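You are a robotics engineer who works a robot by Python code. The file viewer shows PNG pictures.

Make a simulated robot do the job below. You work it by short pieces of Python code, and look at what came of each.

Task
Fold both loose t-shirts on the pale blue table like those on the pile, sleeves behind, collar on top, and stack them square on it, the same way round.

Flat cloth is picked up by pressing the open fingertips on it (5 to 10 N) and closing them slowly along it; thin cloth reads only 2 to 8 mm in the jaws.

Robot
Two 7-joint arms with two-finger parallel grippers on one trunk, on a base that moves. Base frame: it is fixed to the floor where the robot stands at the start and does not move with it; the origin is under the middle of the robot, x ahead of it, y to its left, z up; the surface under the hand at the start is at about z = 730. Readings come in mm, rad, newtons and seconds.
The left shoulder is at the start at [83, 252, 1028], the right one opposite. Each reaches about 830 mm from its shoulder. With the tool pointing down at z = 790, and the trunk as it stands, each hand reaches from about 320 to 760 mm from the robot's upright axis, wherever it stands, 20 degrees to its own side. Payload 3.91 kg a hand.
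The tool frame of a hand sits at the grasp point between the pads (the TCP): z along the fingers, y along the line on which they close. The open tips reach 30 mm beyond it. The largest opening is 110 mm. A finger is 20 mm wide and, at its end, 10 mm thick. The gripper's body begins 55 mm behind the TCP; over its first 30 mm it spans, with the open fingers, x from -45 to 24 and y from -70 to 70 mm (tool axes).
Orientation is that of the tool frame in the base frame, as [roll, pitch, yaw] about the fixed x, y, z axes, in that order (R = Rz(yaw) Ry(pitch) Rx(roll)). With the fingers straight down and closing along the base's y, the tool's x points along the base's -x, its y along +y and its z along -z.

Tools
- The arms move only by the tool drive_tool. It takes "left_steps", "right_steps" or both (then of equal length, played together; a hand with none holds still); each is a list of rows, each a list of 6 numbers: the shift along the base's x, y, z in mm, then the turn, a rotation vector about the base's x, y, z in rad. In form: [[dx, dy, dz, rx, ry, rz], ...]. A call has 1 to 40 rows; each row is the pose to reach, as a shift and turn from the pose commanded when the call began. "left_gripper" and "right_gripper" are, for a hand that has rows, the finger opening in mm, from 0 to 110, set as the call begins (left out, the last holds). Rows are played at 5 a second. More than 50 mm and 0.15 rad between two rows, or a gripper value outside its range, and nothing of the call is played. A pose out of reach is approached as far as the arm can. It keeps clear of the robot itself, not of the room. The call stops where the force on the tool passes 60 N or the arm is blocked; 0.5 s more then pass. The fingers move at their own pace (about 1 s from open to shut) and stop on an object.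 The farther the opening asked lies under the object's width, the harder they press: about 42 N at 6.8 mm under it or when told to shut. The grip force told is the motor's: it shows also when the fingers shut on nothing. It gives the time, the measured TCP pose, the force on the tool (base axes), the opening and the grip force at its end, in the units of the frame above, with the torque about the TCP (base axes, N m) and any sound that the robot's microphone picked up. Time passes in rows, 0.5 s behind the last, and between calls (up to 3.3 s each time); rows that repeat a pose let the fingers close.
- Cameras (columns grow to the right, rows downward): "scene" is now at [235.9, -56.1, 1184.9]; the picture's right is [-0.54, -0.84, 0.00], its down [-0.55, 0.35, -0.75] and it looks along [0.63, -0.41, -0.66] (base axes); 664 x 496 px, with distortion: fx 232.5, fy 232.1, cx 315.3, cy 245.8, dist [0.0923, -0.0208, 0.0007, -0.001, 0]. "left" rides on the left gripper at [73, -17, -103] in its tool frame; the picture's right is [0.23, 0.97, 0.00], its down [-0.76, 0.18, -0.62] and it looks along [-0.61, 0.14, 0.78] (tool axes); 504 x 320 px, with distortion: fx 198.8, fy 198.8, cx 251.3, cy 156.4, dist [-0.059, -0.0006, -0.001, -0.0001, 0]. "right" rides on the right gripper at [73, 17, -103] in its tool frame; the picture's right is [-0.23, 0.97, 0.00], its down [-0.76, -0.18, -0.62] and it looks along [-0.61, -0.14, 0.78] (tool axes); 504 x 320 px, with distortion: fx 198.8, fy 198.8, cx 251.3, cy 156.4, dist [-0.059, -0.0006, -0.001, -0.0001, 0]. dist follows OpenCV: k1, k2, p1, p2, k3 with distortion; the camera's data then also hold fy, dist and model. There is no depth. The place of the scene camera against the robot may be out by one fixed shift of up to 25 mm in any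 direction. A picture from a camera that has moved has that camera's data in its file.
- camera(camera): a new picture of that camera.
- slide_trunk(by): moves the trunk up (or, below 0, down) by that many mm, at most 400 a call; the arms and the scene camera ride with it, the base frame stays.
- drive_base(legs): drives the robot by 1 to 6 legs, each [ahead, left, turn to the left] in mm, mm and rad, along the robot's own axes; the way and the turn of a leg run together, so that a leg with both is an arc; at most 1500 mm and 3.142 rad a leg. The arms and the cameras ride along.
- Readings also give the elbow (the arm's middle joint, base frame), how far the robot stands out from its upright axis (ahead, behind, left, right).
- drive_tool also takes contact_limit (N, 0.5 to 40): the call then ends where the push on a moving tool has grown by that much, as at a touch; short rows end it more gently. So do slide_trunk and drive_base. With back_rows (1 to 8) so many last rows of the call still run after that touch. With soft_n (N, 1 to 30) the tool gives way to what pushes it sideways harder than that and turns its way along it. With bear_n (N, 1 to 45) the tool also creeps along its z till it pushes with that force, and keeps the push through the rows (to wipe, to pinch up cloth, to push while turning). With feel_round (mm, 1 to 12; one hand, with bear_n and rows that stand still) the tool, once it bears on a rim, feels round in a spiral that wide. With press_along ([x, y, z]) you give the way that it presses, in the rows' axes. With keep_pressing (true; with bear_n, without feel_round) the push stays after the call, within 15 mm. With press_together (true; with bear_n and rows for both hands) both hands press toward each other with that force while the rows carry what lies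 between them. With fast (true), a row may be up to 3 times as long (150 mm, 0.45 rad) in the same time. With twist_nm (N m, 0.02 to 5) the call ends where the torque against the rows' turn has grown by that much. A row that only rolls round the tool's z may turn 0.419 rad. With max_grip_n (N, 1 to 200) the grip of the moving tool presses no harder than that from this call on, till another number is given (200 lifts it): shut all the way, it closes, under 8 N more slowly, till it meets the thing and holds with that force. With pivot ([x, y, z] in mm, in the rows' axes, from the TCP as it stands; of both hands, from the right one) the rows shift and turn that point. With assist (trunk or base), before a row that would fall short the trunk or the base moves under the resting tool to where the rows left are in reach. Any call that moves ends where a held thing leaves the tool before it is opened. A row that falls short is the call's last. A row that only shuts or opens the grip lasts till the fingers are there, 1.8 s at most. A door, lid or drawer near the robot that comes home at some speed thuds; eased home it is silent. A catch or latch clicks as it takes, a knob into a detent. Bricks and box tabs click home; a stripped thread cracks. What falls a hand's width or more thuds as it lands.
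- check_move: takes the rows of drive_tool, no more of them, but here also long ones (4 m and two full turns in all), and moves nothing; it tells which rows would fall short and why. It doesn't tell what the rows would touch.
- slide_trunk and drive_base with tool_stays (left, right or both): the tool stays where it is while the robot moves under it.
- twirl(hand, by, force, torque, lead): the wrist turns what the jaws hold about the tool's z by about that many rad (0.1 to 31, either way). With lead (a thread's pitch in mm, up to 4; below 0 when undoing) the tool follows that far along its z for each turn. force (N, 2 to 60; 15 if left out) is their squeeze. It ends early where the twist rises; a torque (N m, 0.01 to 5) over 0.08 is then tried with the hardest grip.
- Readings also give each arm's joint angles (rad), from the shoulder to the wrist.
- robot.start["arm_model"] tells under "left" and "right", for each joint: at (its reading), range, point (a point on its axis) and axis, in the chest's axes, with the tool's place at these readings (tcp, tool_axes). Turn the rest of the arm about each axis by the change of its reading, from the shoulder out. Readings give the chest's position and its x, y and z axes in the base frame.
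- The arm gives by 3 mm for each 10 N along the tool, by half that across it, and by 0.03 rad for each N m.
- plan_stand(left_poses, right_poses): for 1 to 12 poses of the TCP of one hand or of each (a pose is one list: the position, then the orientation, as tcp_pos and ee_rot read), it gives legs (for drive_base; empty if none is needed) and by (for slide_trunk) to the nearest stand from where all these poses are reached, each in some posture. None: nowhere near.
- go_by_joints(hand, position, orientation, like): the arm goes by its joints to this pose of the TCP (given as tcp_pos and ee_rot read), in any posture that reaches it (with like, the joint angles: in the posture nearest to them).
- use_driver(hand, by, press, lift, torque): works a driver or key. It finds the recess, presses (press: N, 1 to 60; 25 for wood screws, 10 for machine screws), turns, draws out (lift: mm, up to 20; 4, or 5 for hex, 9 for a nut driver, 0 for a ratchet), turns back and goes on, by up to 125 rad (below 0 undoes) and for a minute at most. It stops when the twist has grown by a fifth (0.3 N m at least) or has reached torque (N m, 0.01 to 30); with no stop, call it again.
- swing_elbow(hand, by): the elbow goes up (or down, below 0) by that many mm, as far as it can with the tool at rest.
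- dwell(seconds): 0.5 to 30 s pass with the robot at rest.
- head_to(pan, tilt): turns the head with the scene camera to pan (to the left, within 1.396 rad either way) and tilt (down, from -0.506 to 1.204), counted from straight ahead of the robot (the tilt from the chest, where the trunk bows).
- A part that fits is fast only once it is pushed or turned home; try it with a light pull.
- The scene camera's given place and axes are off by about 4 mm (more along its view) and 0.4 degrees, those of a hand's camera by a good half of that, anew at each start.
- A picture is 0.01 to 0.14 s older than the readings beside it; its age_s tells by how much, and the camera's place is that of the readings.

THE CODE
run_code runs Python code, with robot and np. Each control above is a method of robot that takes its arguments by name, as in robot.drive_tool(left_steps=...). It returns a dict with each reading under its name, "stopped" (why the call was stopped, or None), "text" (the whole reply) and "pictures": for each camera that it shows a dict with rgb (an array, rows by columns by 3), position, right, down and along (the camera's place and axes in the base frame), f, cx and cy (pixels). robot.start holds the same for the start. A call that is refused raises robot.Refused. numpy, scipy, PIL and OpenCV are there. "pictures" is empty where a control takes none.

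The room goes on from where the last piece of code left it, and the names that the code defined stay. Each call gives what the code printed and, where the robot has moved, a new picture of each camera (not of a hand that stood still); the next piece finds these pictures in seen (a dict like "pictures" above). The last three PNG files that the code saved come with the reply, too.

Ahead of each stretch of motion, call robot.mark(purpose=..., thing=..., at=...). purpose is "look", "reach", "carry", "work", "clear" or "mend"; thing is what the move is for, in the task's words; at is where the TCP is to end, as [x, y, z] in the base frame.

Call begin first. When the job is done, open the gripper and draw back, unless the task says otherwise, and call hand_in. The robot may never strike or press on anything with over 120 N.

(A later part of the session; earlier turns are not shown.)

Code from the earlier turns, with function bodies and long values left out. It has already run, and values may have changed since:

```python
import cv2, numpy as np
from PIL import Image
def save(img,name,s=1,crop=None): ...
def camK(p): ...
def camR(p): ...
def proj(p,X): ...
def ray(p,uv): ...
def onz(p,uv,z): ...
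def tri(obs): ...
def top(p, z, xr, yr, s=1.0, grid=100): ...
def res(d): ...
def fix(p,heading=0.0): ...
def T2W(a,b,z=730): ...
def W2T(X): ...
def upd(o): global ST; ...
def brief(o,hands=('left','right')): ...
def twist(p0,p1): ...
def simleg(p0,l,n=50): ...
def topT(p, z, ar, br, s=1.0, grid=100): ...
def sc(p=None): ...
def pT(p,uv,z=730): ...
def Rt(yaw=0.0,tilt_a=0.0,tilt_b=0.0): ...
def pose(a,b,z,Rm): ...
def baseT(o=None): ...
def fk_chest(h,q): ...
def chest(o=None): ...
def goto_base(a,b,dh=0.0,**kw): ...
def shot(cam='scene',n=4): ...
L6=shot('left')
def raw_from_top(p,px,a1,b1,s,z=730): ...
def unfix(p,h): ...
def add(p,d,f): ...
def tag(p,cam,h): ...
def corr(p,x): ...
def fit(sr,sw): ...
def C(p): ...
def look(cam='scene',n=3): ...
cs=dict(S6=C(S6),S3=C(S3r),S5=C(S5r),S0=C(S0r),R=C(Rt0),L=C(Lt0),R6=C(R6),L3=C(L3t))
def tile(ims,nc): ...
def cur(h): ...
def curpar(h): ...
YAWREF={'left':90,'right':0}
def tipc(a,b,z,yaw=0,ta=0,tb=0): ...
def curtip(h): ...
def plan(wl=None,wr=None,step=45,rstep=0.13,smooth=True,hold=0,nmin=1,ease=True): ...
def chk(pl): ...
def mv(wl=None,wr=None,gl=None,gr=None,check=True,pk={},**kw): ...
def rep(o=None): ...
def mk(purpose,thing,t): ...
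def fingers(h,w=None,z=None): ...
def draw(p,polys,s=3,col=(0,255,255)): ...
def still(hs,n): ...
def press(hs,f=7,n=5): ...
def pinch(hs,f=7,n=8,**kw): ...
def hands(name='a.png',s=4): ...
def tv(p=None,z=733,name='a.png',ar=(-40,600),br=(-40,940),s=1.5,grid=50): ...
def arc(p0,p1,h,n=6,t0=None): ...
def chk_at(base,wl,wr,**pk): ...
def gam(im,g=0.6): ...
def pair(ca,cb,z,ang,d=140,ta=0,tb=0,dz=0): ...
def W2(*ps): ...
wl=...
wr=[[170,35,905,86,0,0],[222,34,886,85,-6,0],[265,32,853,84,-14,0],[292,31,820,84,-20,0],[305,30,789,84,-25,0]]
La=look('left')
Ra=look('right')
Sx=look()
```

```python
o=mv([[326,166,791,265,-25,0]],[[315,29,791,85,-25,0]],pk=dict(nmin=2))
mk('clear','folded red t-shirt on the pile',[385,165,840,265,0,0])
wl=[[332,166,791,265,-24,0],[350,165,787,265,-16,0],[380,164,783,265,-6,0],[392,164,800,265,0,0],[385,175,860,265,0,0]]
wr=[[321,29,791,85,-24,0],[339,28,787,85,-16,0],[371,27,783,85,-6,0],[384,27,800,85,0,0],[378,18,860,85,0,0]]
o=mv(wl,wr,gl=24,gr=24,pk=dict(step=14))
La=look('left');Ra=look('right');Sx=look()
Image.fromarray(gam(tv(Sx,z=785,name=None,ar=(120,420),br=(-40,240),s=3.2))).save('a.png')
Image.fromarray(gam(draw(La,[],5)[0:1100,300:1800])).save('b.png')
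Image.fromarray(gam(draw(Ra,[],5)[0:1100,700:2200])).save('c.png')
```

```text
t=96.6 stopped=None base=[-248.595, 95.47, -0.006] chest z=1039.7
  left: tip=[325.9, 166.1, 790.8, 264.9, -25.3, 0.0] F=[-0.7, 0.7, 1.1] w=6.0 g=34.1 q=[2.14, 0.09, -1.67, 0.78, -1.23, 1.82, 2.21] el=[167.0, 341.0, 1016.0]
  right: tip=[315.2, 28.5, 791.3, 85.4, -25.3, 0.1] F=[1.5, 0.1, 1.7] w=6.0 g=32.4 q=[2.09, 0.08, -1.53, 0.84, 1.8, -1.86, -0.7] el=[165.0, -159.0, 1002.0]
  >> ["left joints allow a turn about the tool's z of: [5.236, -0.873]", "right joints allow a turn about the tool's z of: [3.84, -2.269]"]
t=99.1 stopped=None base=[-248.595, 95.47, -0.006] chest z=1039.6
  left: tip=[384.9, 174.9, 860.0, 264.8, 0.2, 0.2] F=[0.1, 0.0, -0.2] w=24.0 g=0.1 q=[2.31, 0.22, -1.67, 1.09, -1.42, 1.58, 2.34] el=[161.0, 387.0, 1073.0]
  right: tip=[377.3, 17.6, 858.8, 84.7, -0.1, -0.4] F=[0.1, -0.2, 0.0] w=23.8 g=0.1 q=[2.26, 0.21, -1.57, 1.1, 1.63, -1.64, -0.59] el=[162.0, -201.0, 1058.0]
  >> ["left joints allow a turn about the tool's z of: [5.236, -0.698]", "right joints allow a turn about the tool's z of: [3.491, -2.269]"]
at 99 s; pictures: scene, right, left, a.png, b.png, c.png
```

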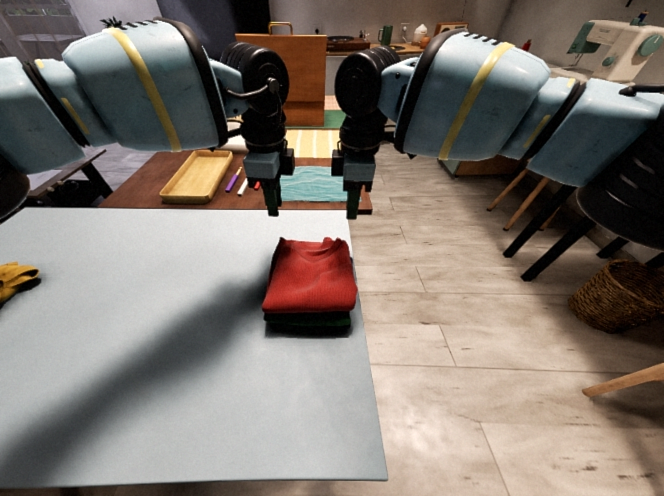

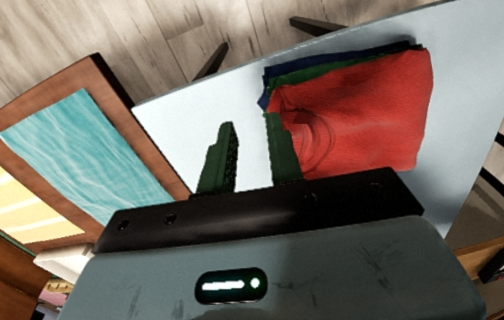

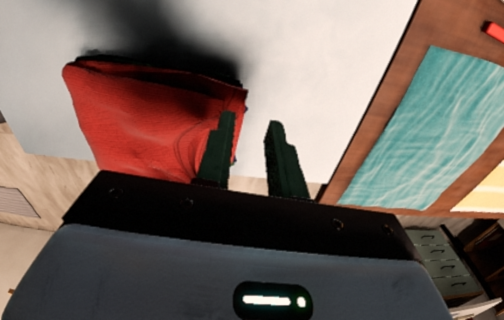

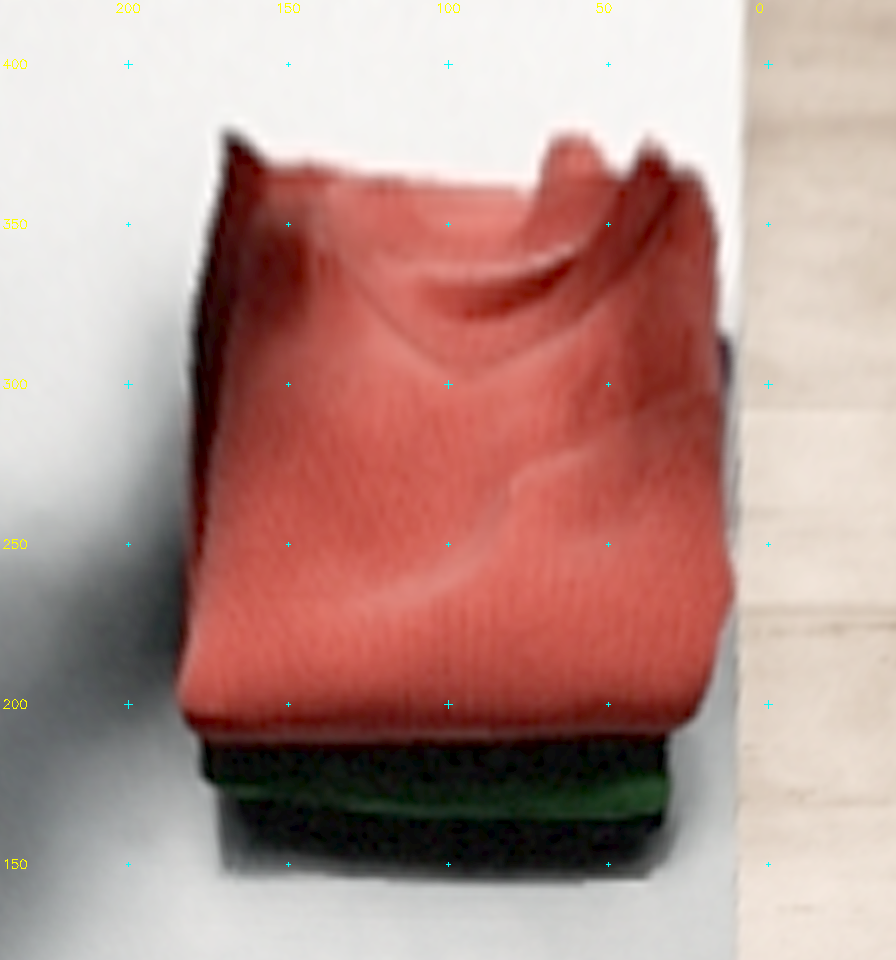

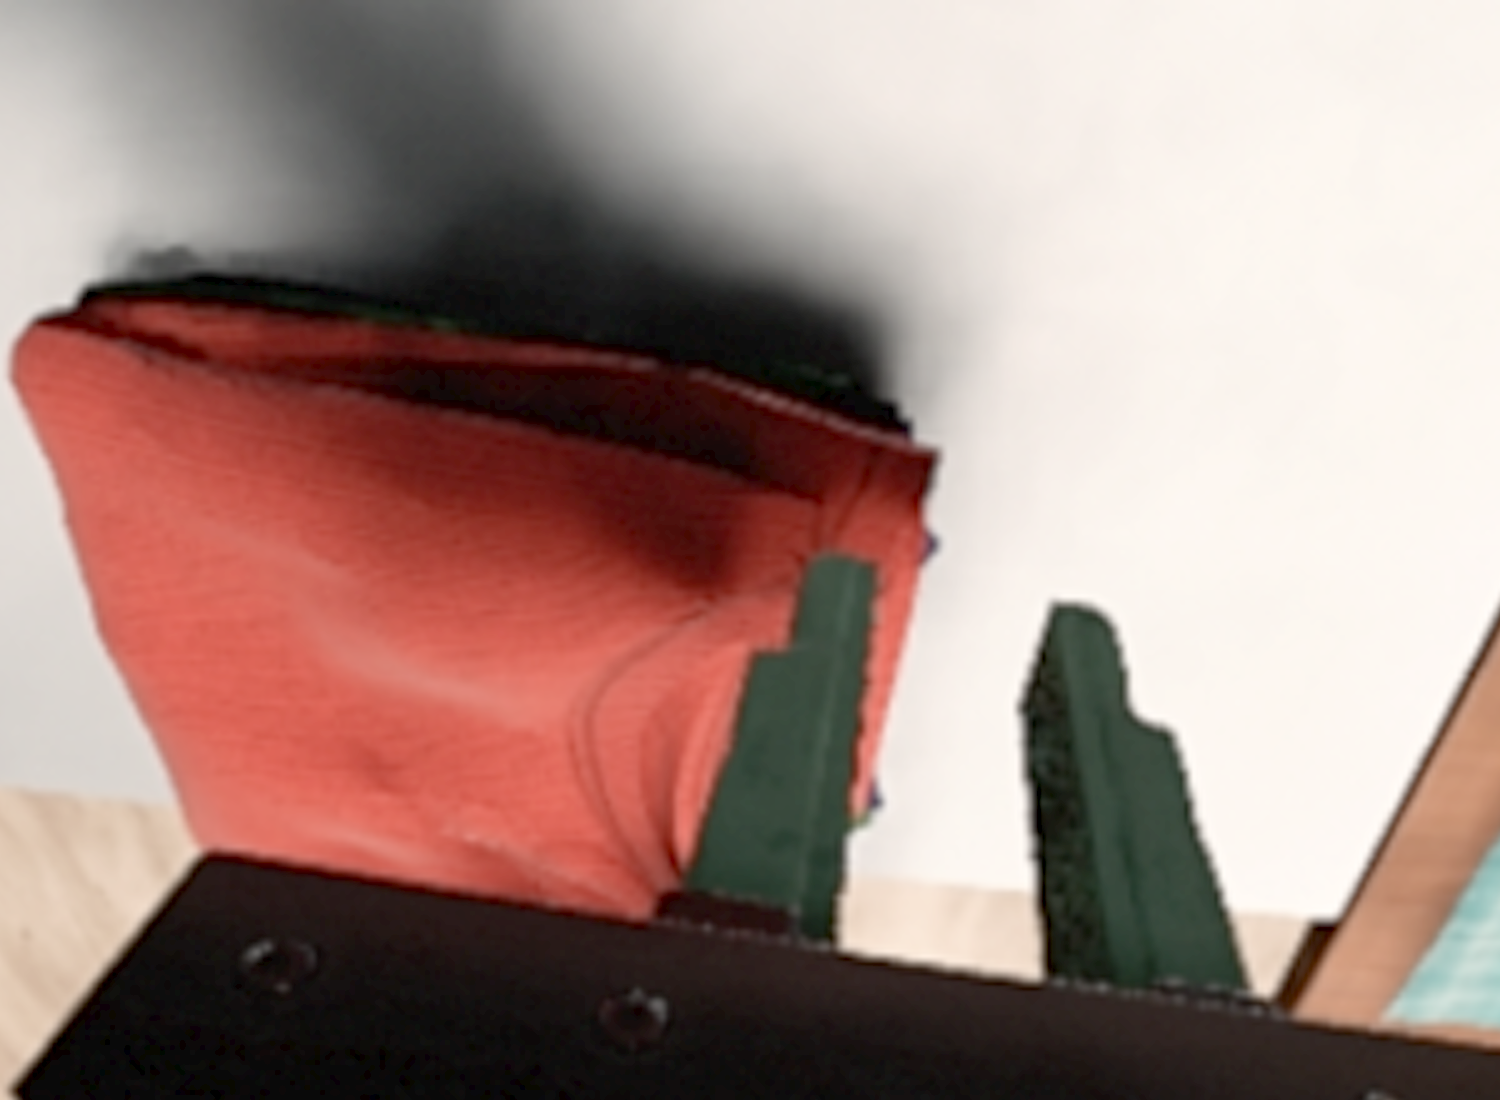

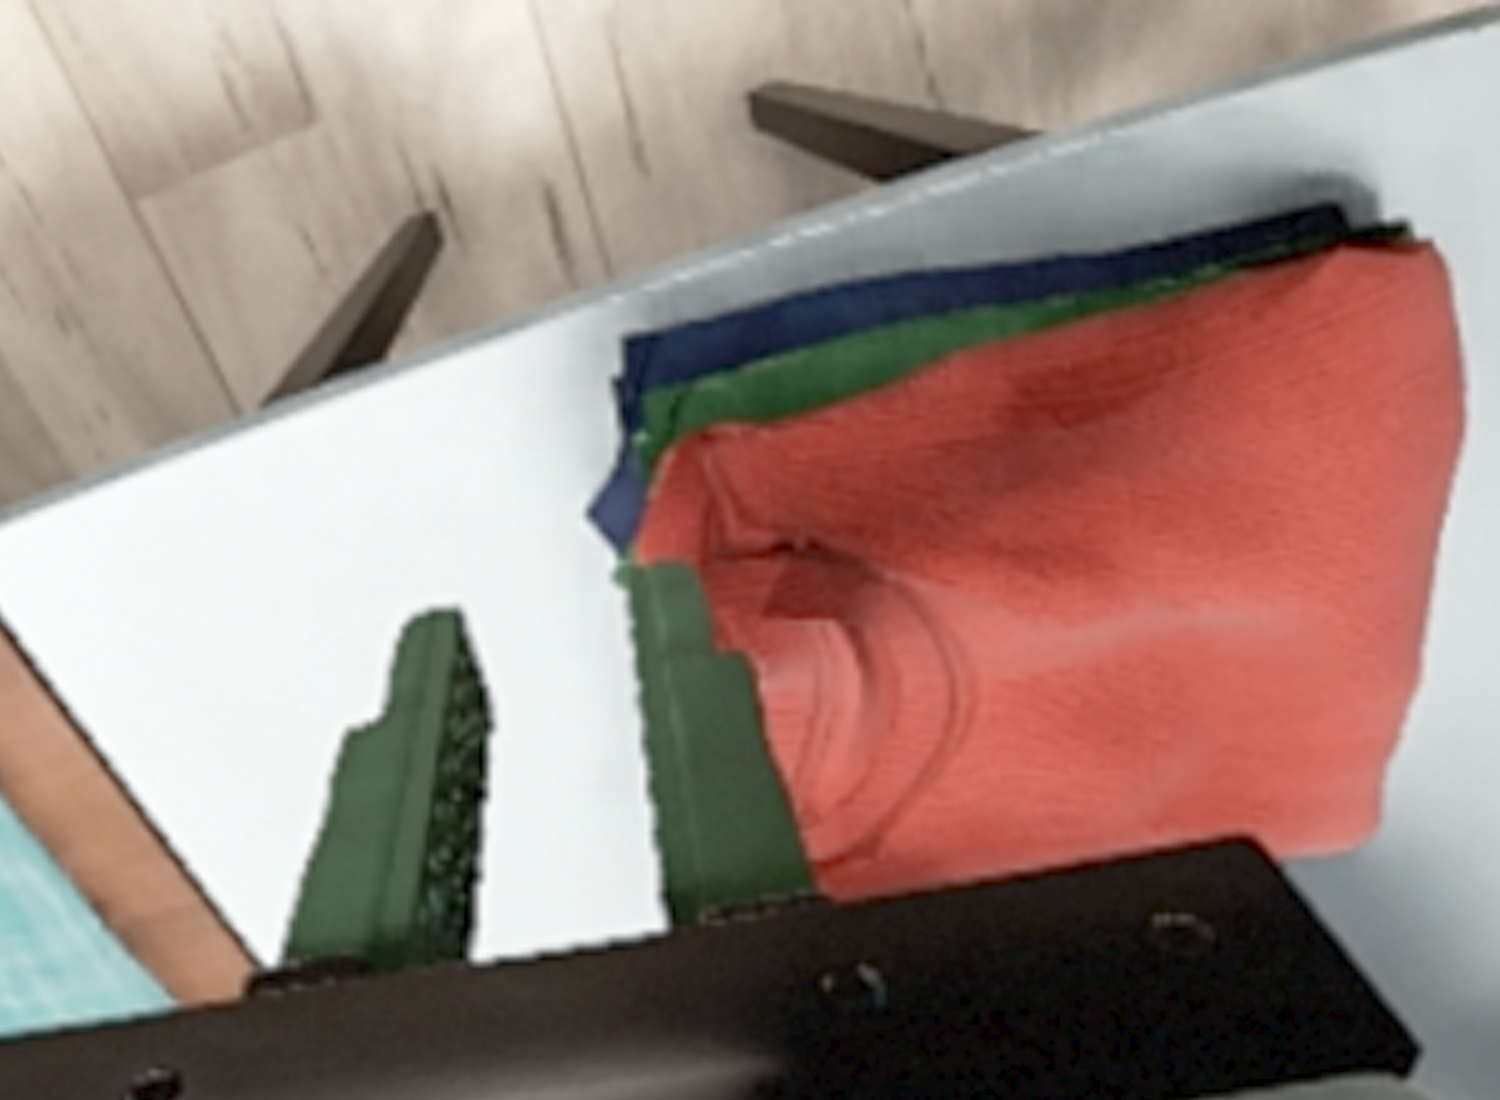

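```python
def rawT(p,px,z,ar,br,s): return proj(p,T2W(ar[1]-px[1]/s,br[1]-px[0]/s,z))[0]
f=lambda px:rawT(Sx,px,785,(120,420),(-40,240),3.2)
for n,g in dict(neck=[(Sx,f((470,381))),(Ra,(140+968/5,690/5)),(La,(60+578/5,735/5))],curl=[(Sx,f((652,137))),(Ra,(140+800/5,545/5))],curl2=[(Sx,f((560,135))),(Ra,(140+765/5,612/5))],hemL=[(Sx,f((226,128))),(La,(60+938/5,450/5))],shR=[(Sx,f((700,172))),(Ra,(140+700/5,432/5))],foldL=[(Sx,f((180,700))),(La,(60+25/5,335/5)),(Ra,(140+1380/5,835/5))]).items():
    X,e=tri(g); print(n,W2T(X).round(),np.round(e,1))
# height map by plane sweep between the two hand cameras and the head camera
def sweep(ps,ar,br,zs,s=1.0,win=15):
    best=None;cost=[]
    for z in zs:
        ims=[cv2.GaussianBlur(topT(p,z,ar,br,s,0).astype(np.float32).sum(2),(0,0),1.0) for p in ps]
        ims=[np.log(i+10) for i in ims]; ims=[i-cv2.GaussianBlur(i,(0,0),5) for i in ims]
        c=0
        for i in range(len(ims)):
            for j in range(i):
                b=lambda x:cv2.GaussianBlur(x,(0,0),win/3)
                c=c+b(ims[i]*ims[j])/np.sqrt(b(ims[i]**2)*b(ims[j]**2)+1e-9)
        cost.append(c)
    cost=np.array(cost); return np.array(zs)[cost.argmax(0)],cost.max(0)
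Image.fromarray(gam(np.hstack([tv(p,z=785,name=None,ar=(150,400),br=(-10,210),s=2.6) for p in (La,Sx,Ra)]))).save('a.png')
```

```text
neck [300.  95. 790.] [3.5 3.4 2. ]
curl [337.  38. 820.] [4.3 4.3]
curl2 [348.  61. 807.] [7.7 7.7]
hemL [384. 172. 780.] [1.5 1.5]
shR [350.  20. 798.] [5. 5.]
foldL [196. 182. 793.] [0.4 3.4 3.5]
at 99 s; pictures: a.png
```

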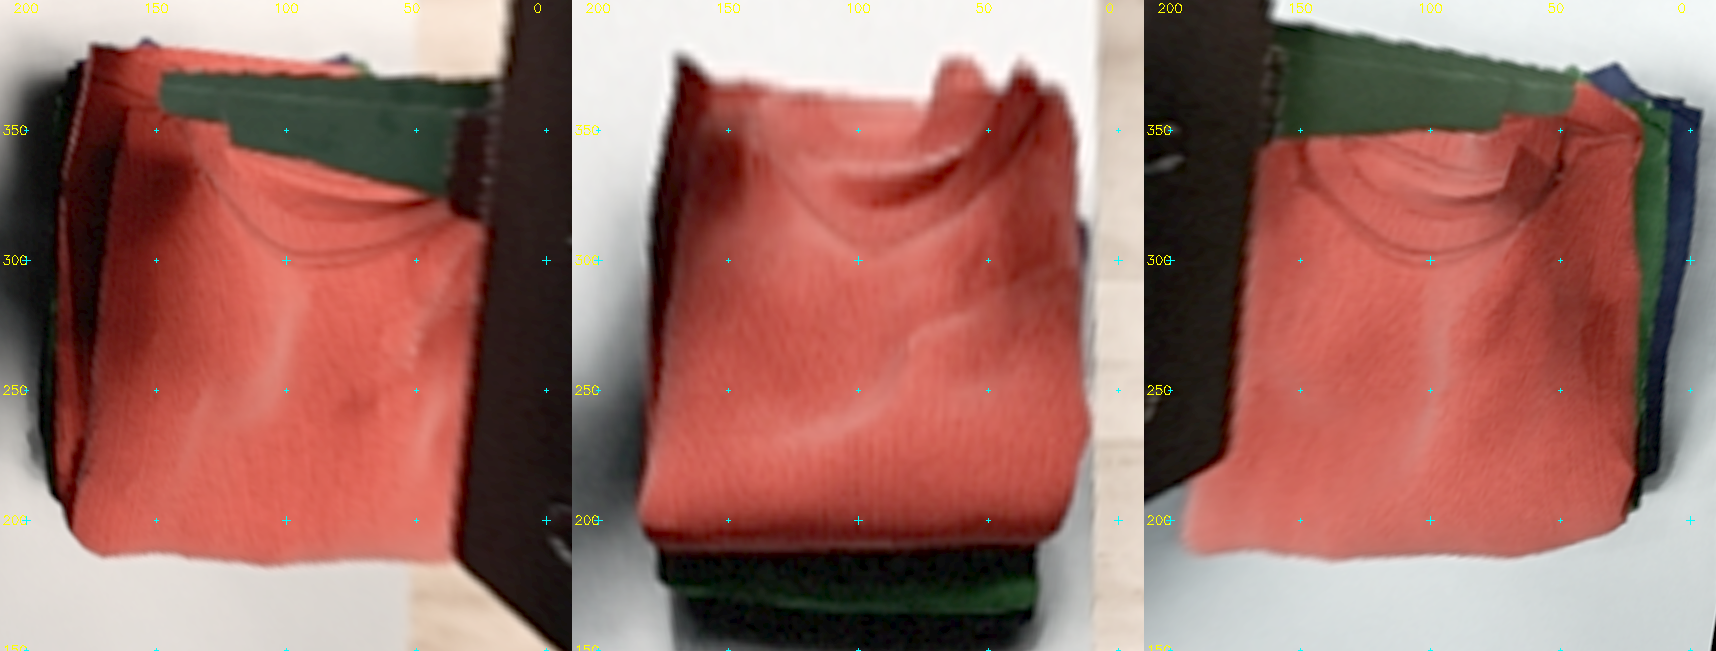

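```python
mk('work','red t-shirt, smooth its collar tip flat',[385,46,830,85,0,0])
wr=[[315,49,840,85,0,0],[306,50,806,85,-8,0],[330,49,796,85,-8,0],[358,47,789,85,-6,0],[382,46,786,85,-3,0],[390,40,810,85,0,0],[385,20,865,85,0,0]]
o=mv(None,wr,gr=10,pk=dict(step=18))
La=look('left');Ra=look('right');Sx=look()
Image.fromarray(gam(np.hstack([tv(p,z=788,name=None,ar=(150,400),br=(-10,210),s=2.6) for p in (La,Sx,Ra)]))).save('a.png')
Image.fromarray(gam(draw(Ra,[],5)[0:1100,700:2200])).save('c.png')
```

```text
t=102.5 stopped=None base=[-248.595, 95.47, -0.006] chest z=1041.1
  left: tip=[385.0, 174.6, 859.6, 264.8, 0.2, 0.2] F=[-0.2, 0.1, 0.3] w=24.0 g=0.0 q=[2.31, 0.22, -1.67, 1.08, -1.42, 1.58, 2.34] el=[161.0, 387.0, 1073.0]
  right: tip=[385.7, 19.9, 865.2, 85.0, 0.1, 0.2] F=[0.0, 0.1, -0.1] w=9.8 g=0.0 q=[2.25, 0.18, -1.55, 1.04, 1.63, -1.65, -0.63] el=[163.0, -193.0, 1060.0]
  >> ["right joints allow a turn about the tool's z of: [3.665, -2.269]"]
at 102 s; pictures: scene, right, a.png, c.png
```

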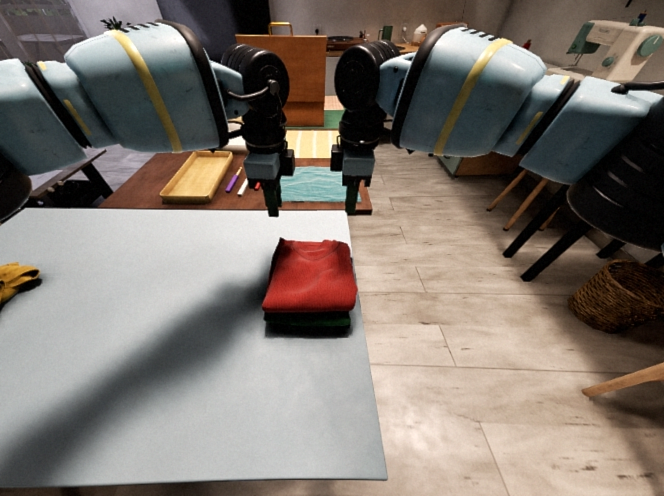

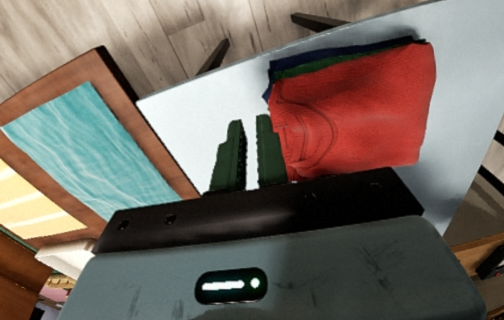

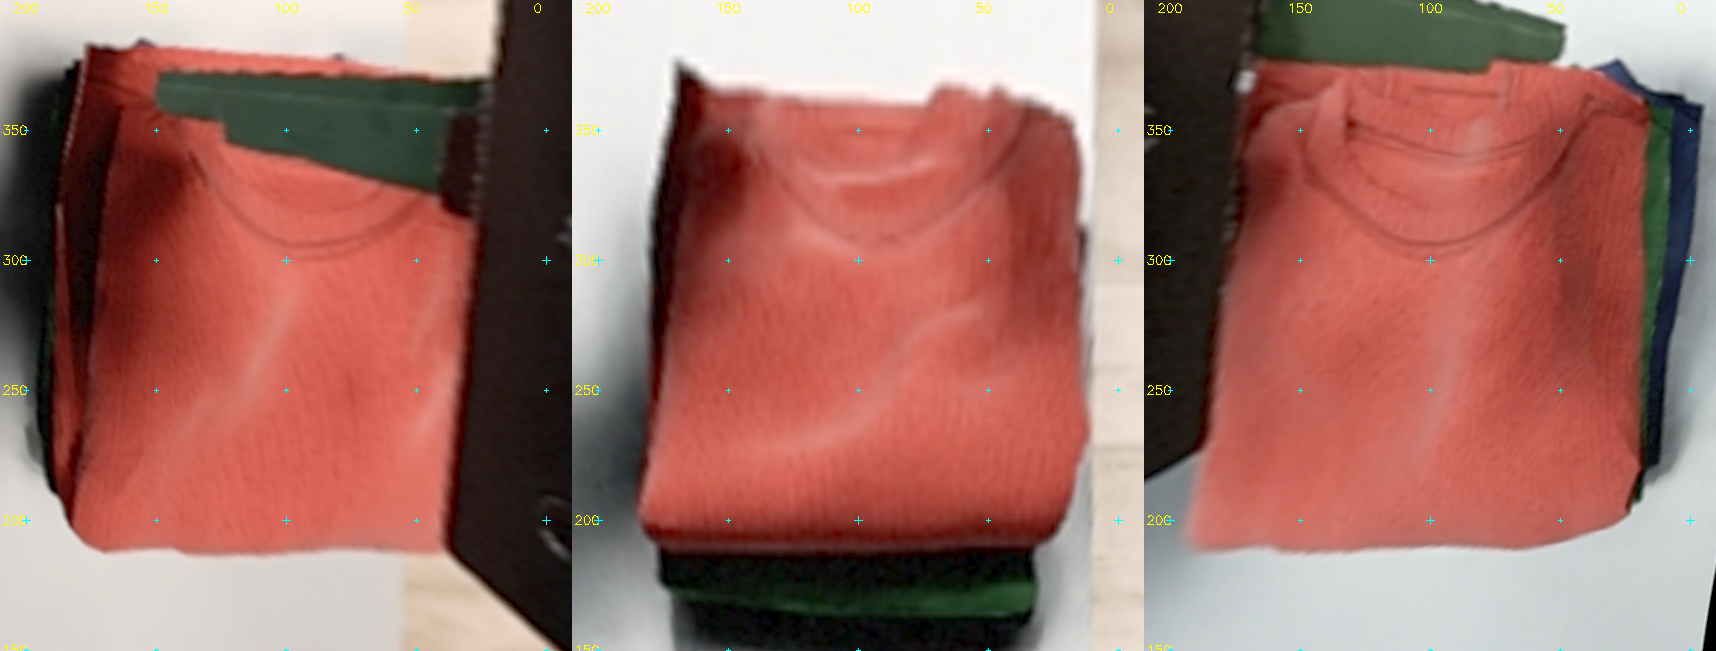

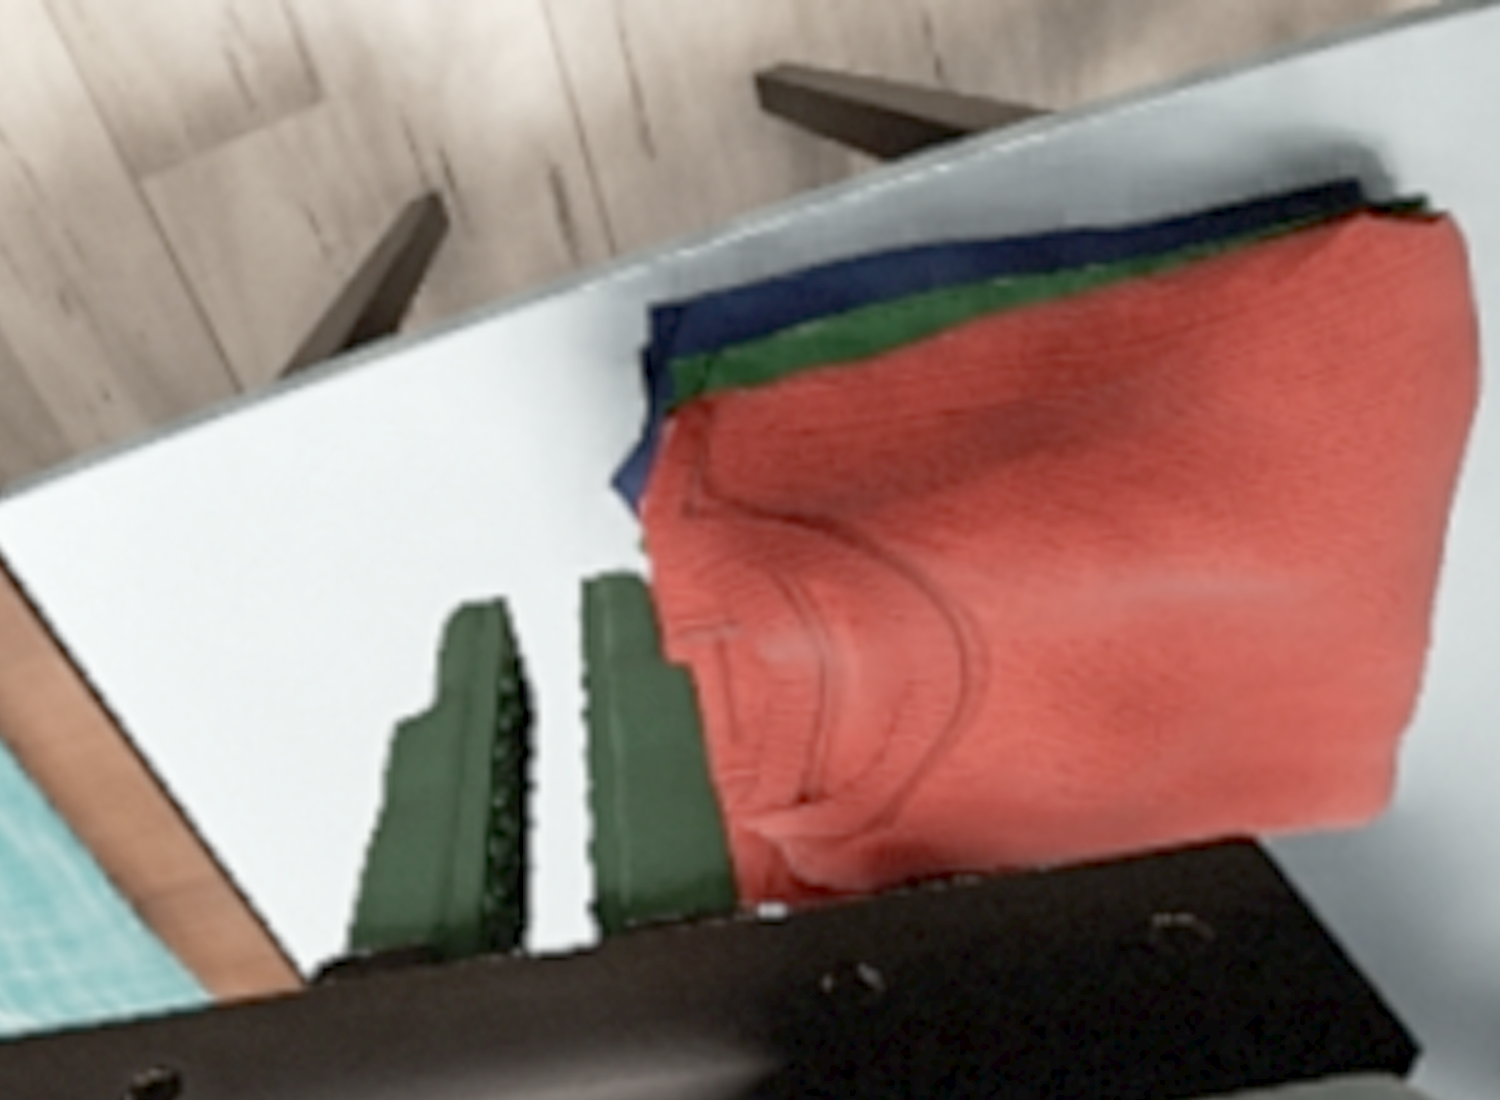

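```python
mk('reach','yellow t-shirt',[250,720,860,180,0,0])
o=goto_base(-250,490); rep(o)
Sy=look('scene',6)
_=tv(Sy,z=755,name=None,ar=(80,420),br=(600,940),s=3.2); Image.fromarray(gam(_,0.75)).save('a.png')
save(gam(Sy['rgb'],0.75),'b.png',7,(70,245,260,390))
Image.fromarray(gam(tile([topT(p,755,(90,400),(620,930),1.9,50) for p in (cs['S6'],cs['S5'],cs['S3'],cs['S0'],C(L6),cs['L3'])],3),0.75)).save('c.png')
```

```text
t=106.6 stopped=None base=[-252.957, 490.363, -0.003] chest z=1041.2
  left: tip=[384.7, 566.3, 859.5, 264.5, 0.2, 0.3] F=[-0.3, 0.3, -0.1] w=24.0 g=0.0 q=[2.31, 0.22, -1.67, 1.09, -1.42, 1.58, 2.34] el=[162.0, 780.0, 1073.0]
  right: tip=[384.6, 411.7, 865.1, 84.8, -0.0, 0.2] F=[-0.2, -0.1, 0.0] w=9.8 g=0.1 q=[2.25, 0.18, -1.55, 1.04, 1.63, -1.65, -0.63] el=[160.0, 201.0, 1060.0]
at 107 s; pictures: scene, right, left, a.png, b.png, c.png
```

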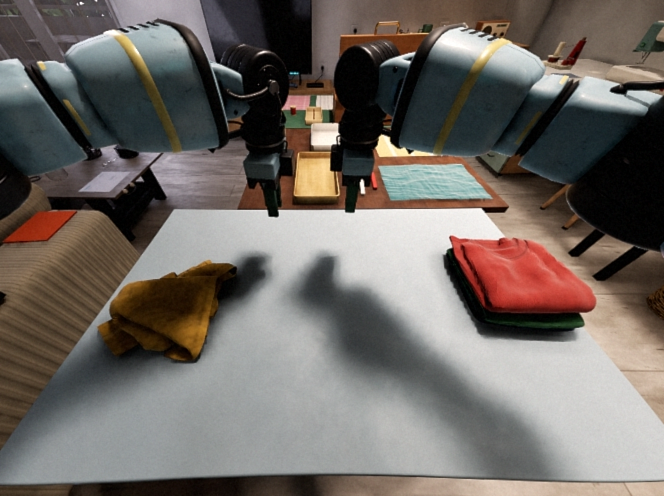

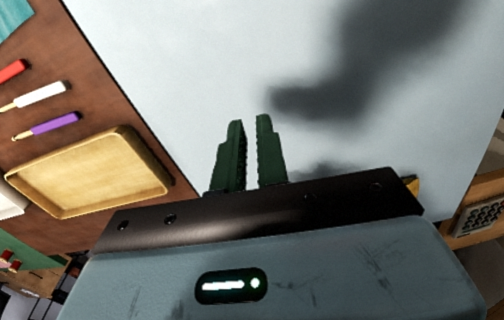

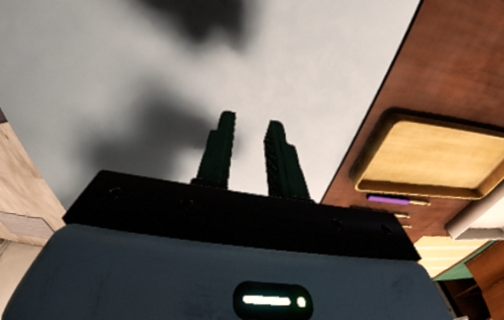

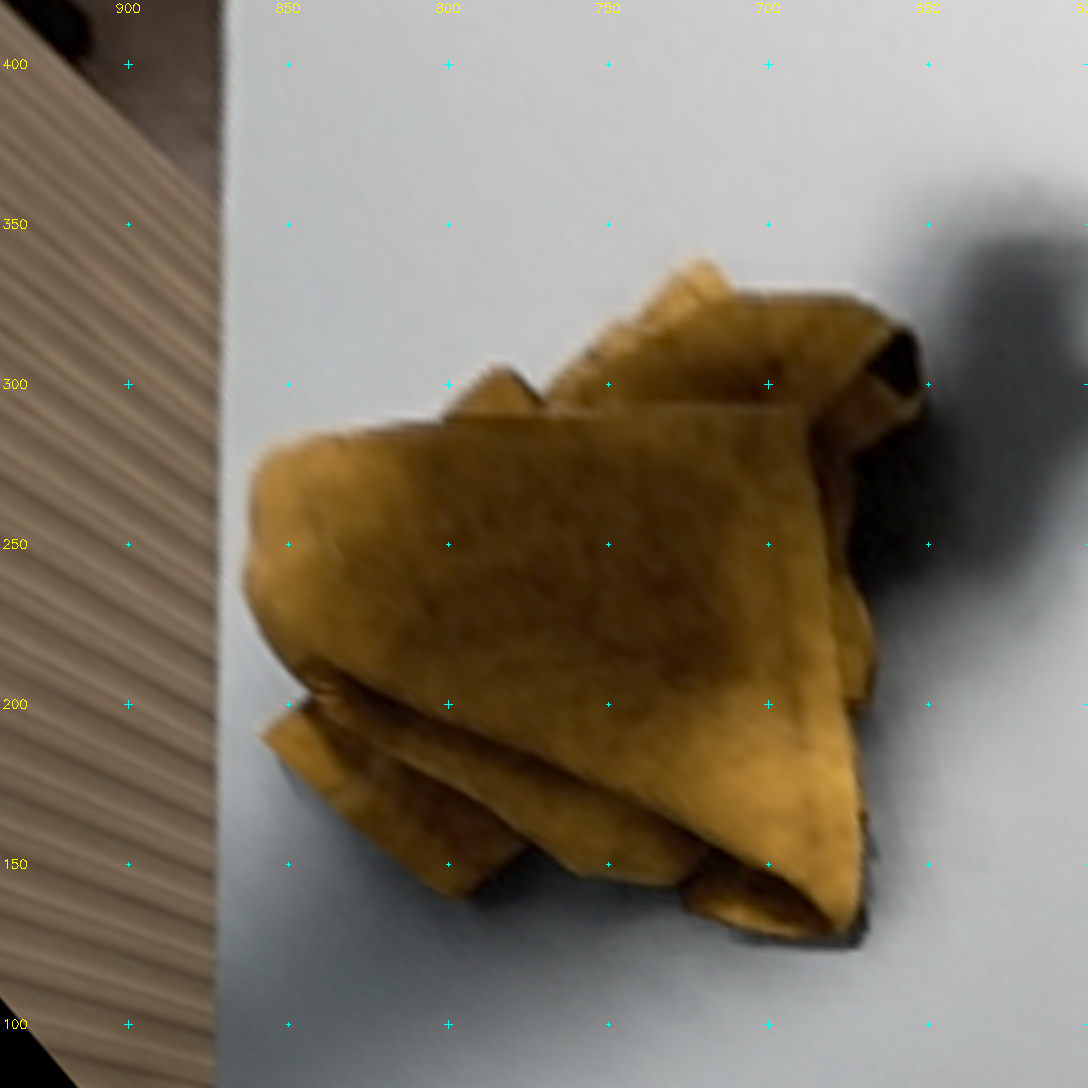

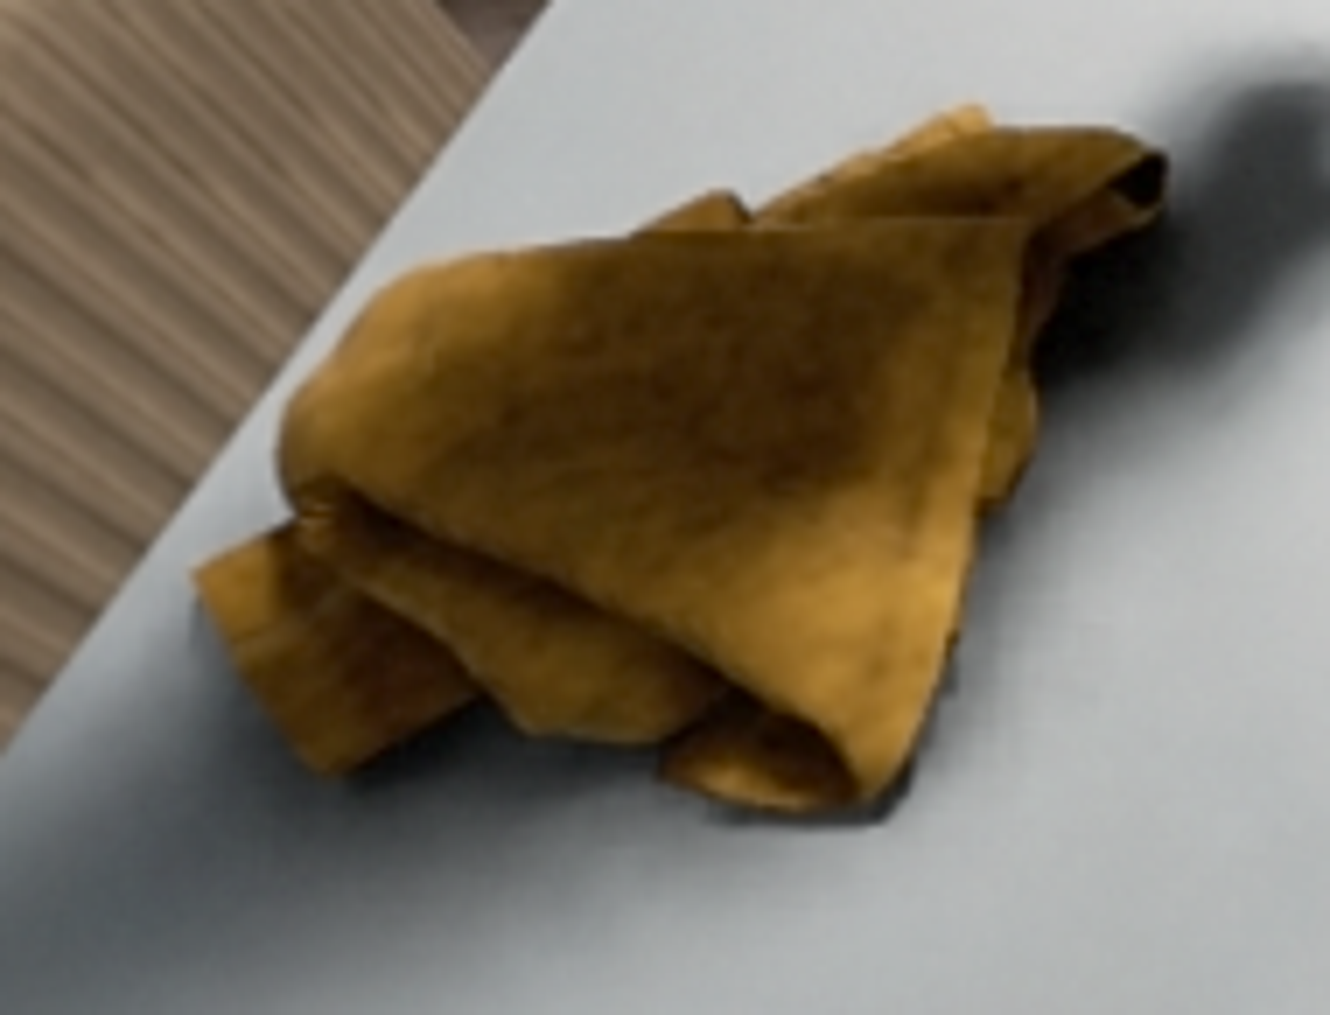

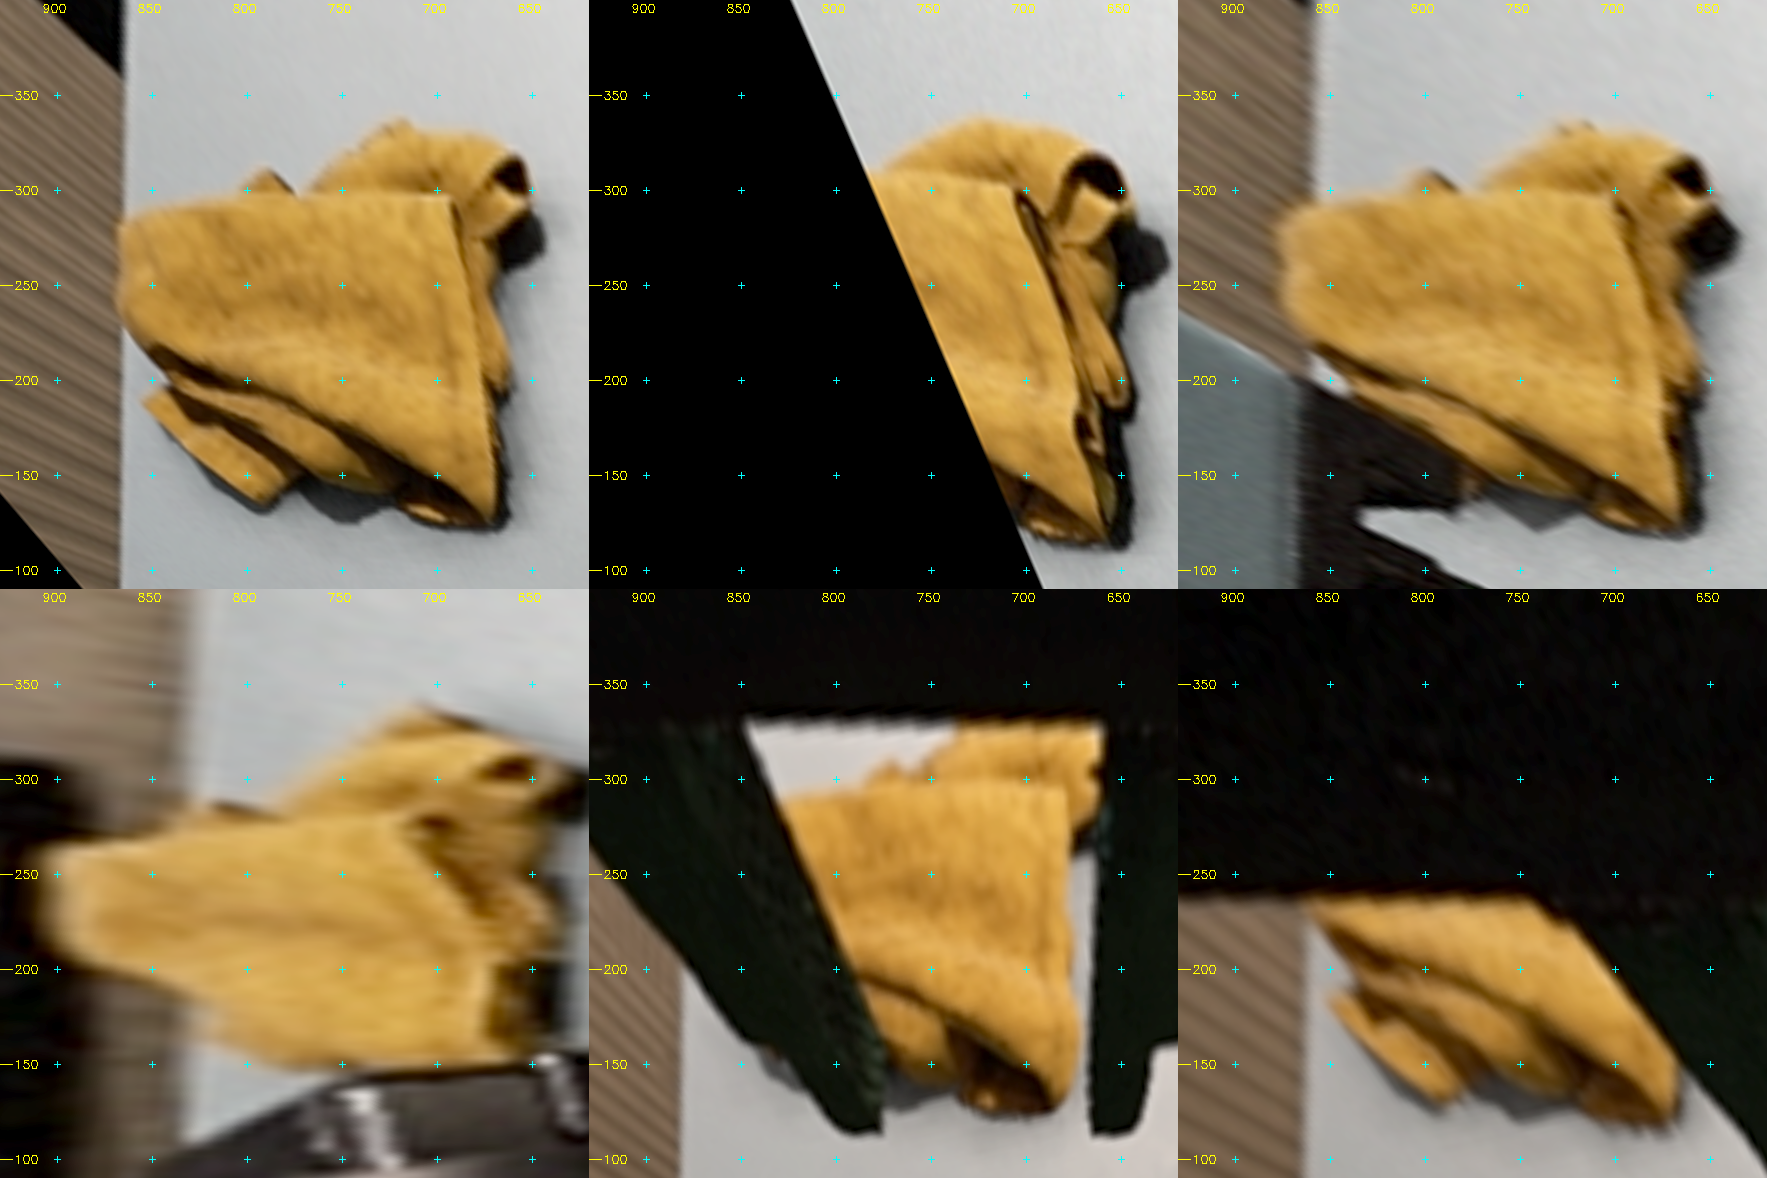

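```python
f1=lambda px:rawT(Sy,px,755,(80,420),(600,940),3.2)
def rawtile(p,px): return proj(p,T2W(400-px[1]/1.9,930-px[0]/1.9,755))[0]
X,e=tri([(Sy,f1((803,405))),(cs['S6'],rawtile(cs['S6'],(452,197))),(cs['S5'],rawtile(cs['S5'],(1016-589,186))),(C(L6),rawtile(C(L6),(1065-589,787-589))),(cs['S0'],rawtile(cs['S0'],(400,815-589)))]); print(W2T(X).round(),np.round(e,1))
YAWREF['left']=180
mk('reach','yellow t-shirt, hem corner on top of the heap',[272,692,770,180,0,0])
o=mv([[275,690,830,180,0,0]],[[230,270,920,60,0,20]],gl=40,gr=60)
La=look('left',4)
Image.fromarray(gam(draw(La,[],4)[0:1000,300:1900],0.75)).save('a.png')
```

```text
[278. 679. 773.] [1.3 1.1 1.1 0.9 1.1]
t=109.3 stopped=None base=[-252.855, 490.627, -0.003] chest z=1040.4
  left: tip=[274.8, 690.5, 830.4, 180.0, 0.0, 0.0] F=[0.0, 0.2, 0.3] w=40.0 g=0.0 q=[2.28, 0.75, -1.65, 1.8, -1.49, 1.55, 1.05] el=[97.0, 942.0, 1056.0]
  right: tip=[229.3, 270.8, 920.2, 60.0, 0.3, 20.1] F=[-0.4, 0.2, 0.2] w=59.6 g=0.1 q=[2.21, 0.99, -1.32, 1.94, 1.89, -1.53, -0.07] el=[34.0, -30.0, 1046.0]
  >> ["left joints allow a turn about the tool's z of: [4.014, -1.92]", "right joints allow a turn about the tool's z of: [3.142, -2.967]"]
at 109 s; pictures: scene, right, left, a.png
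```

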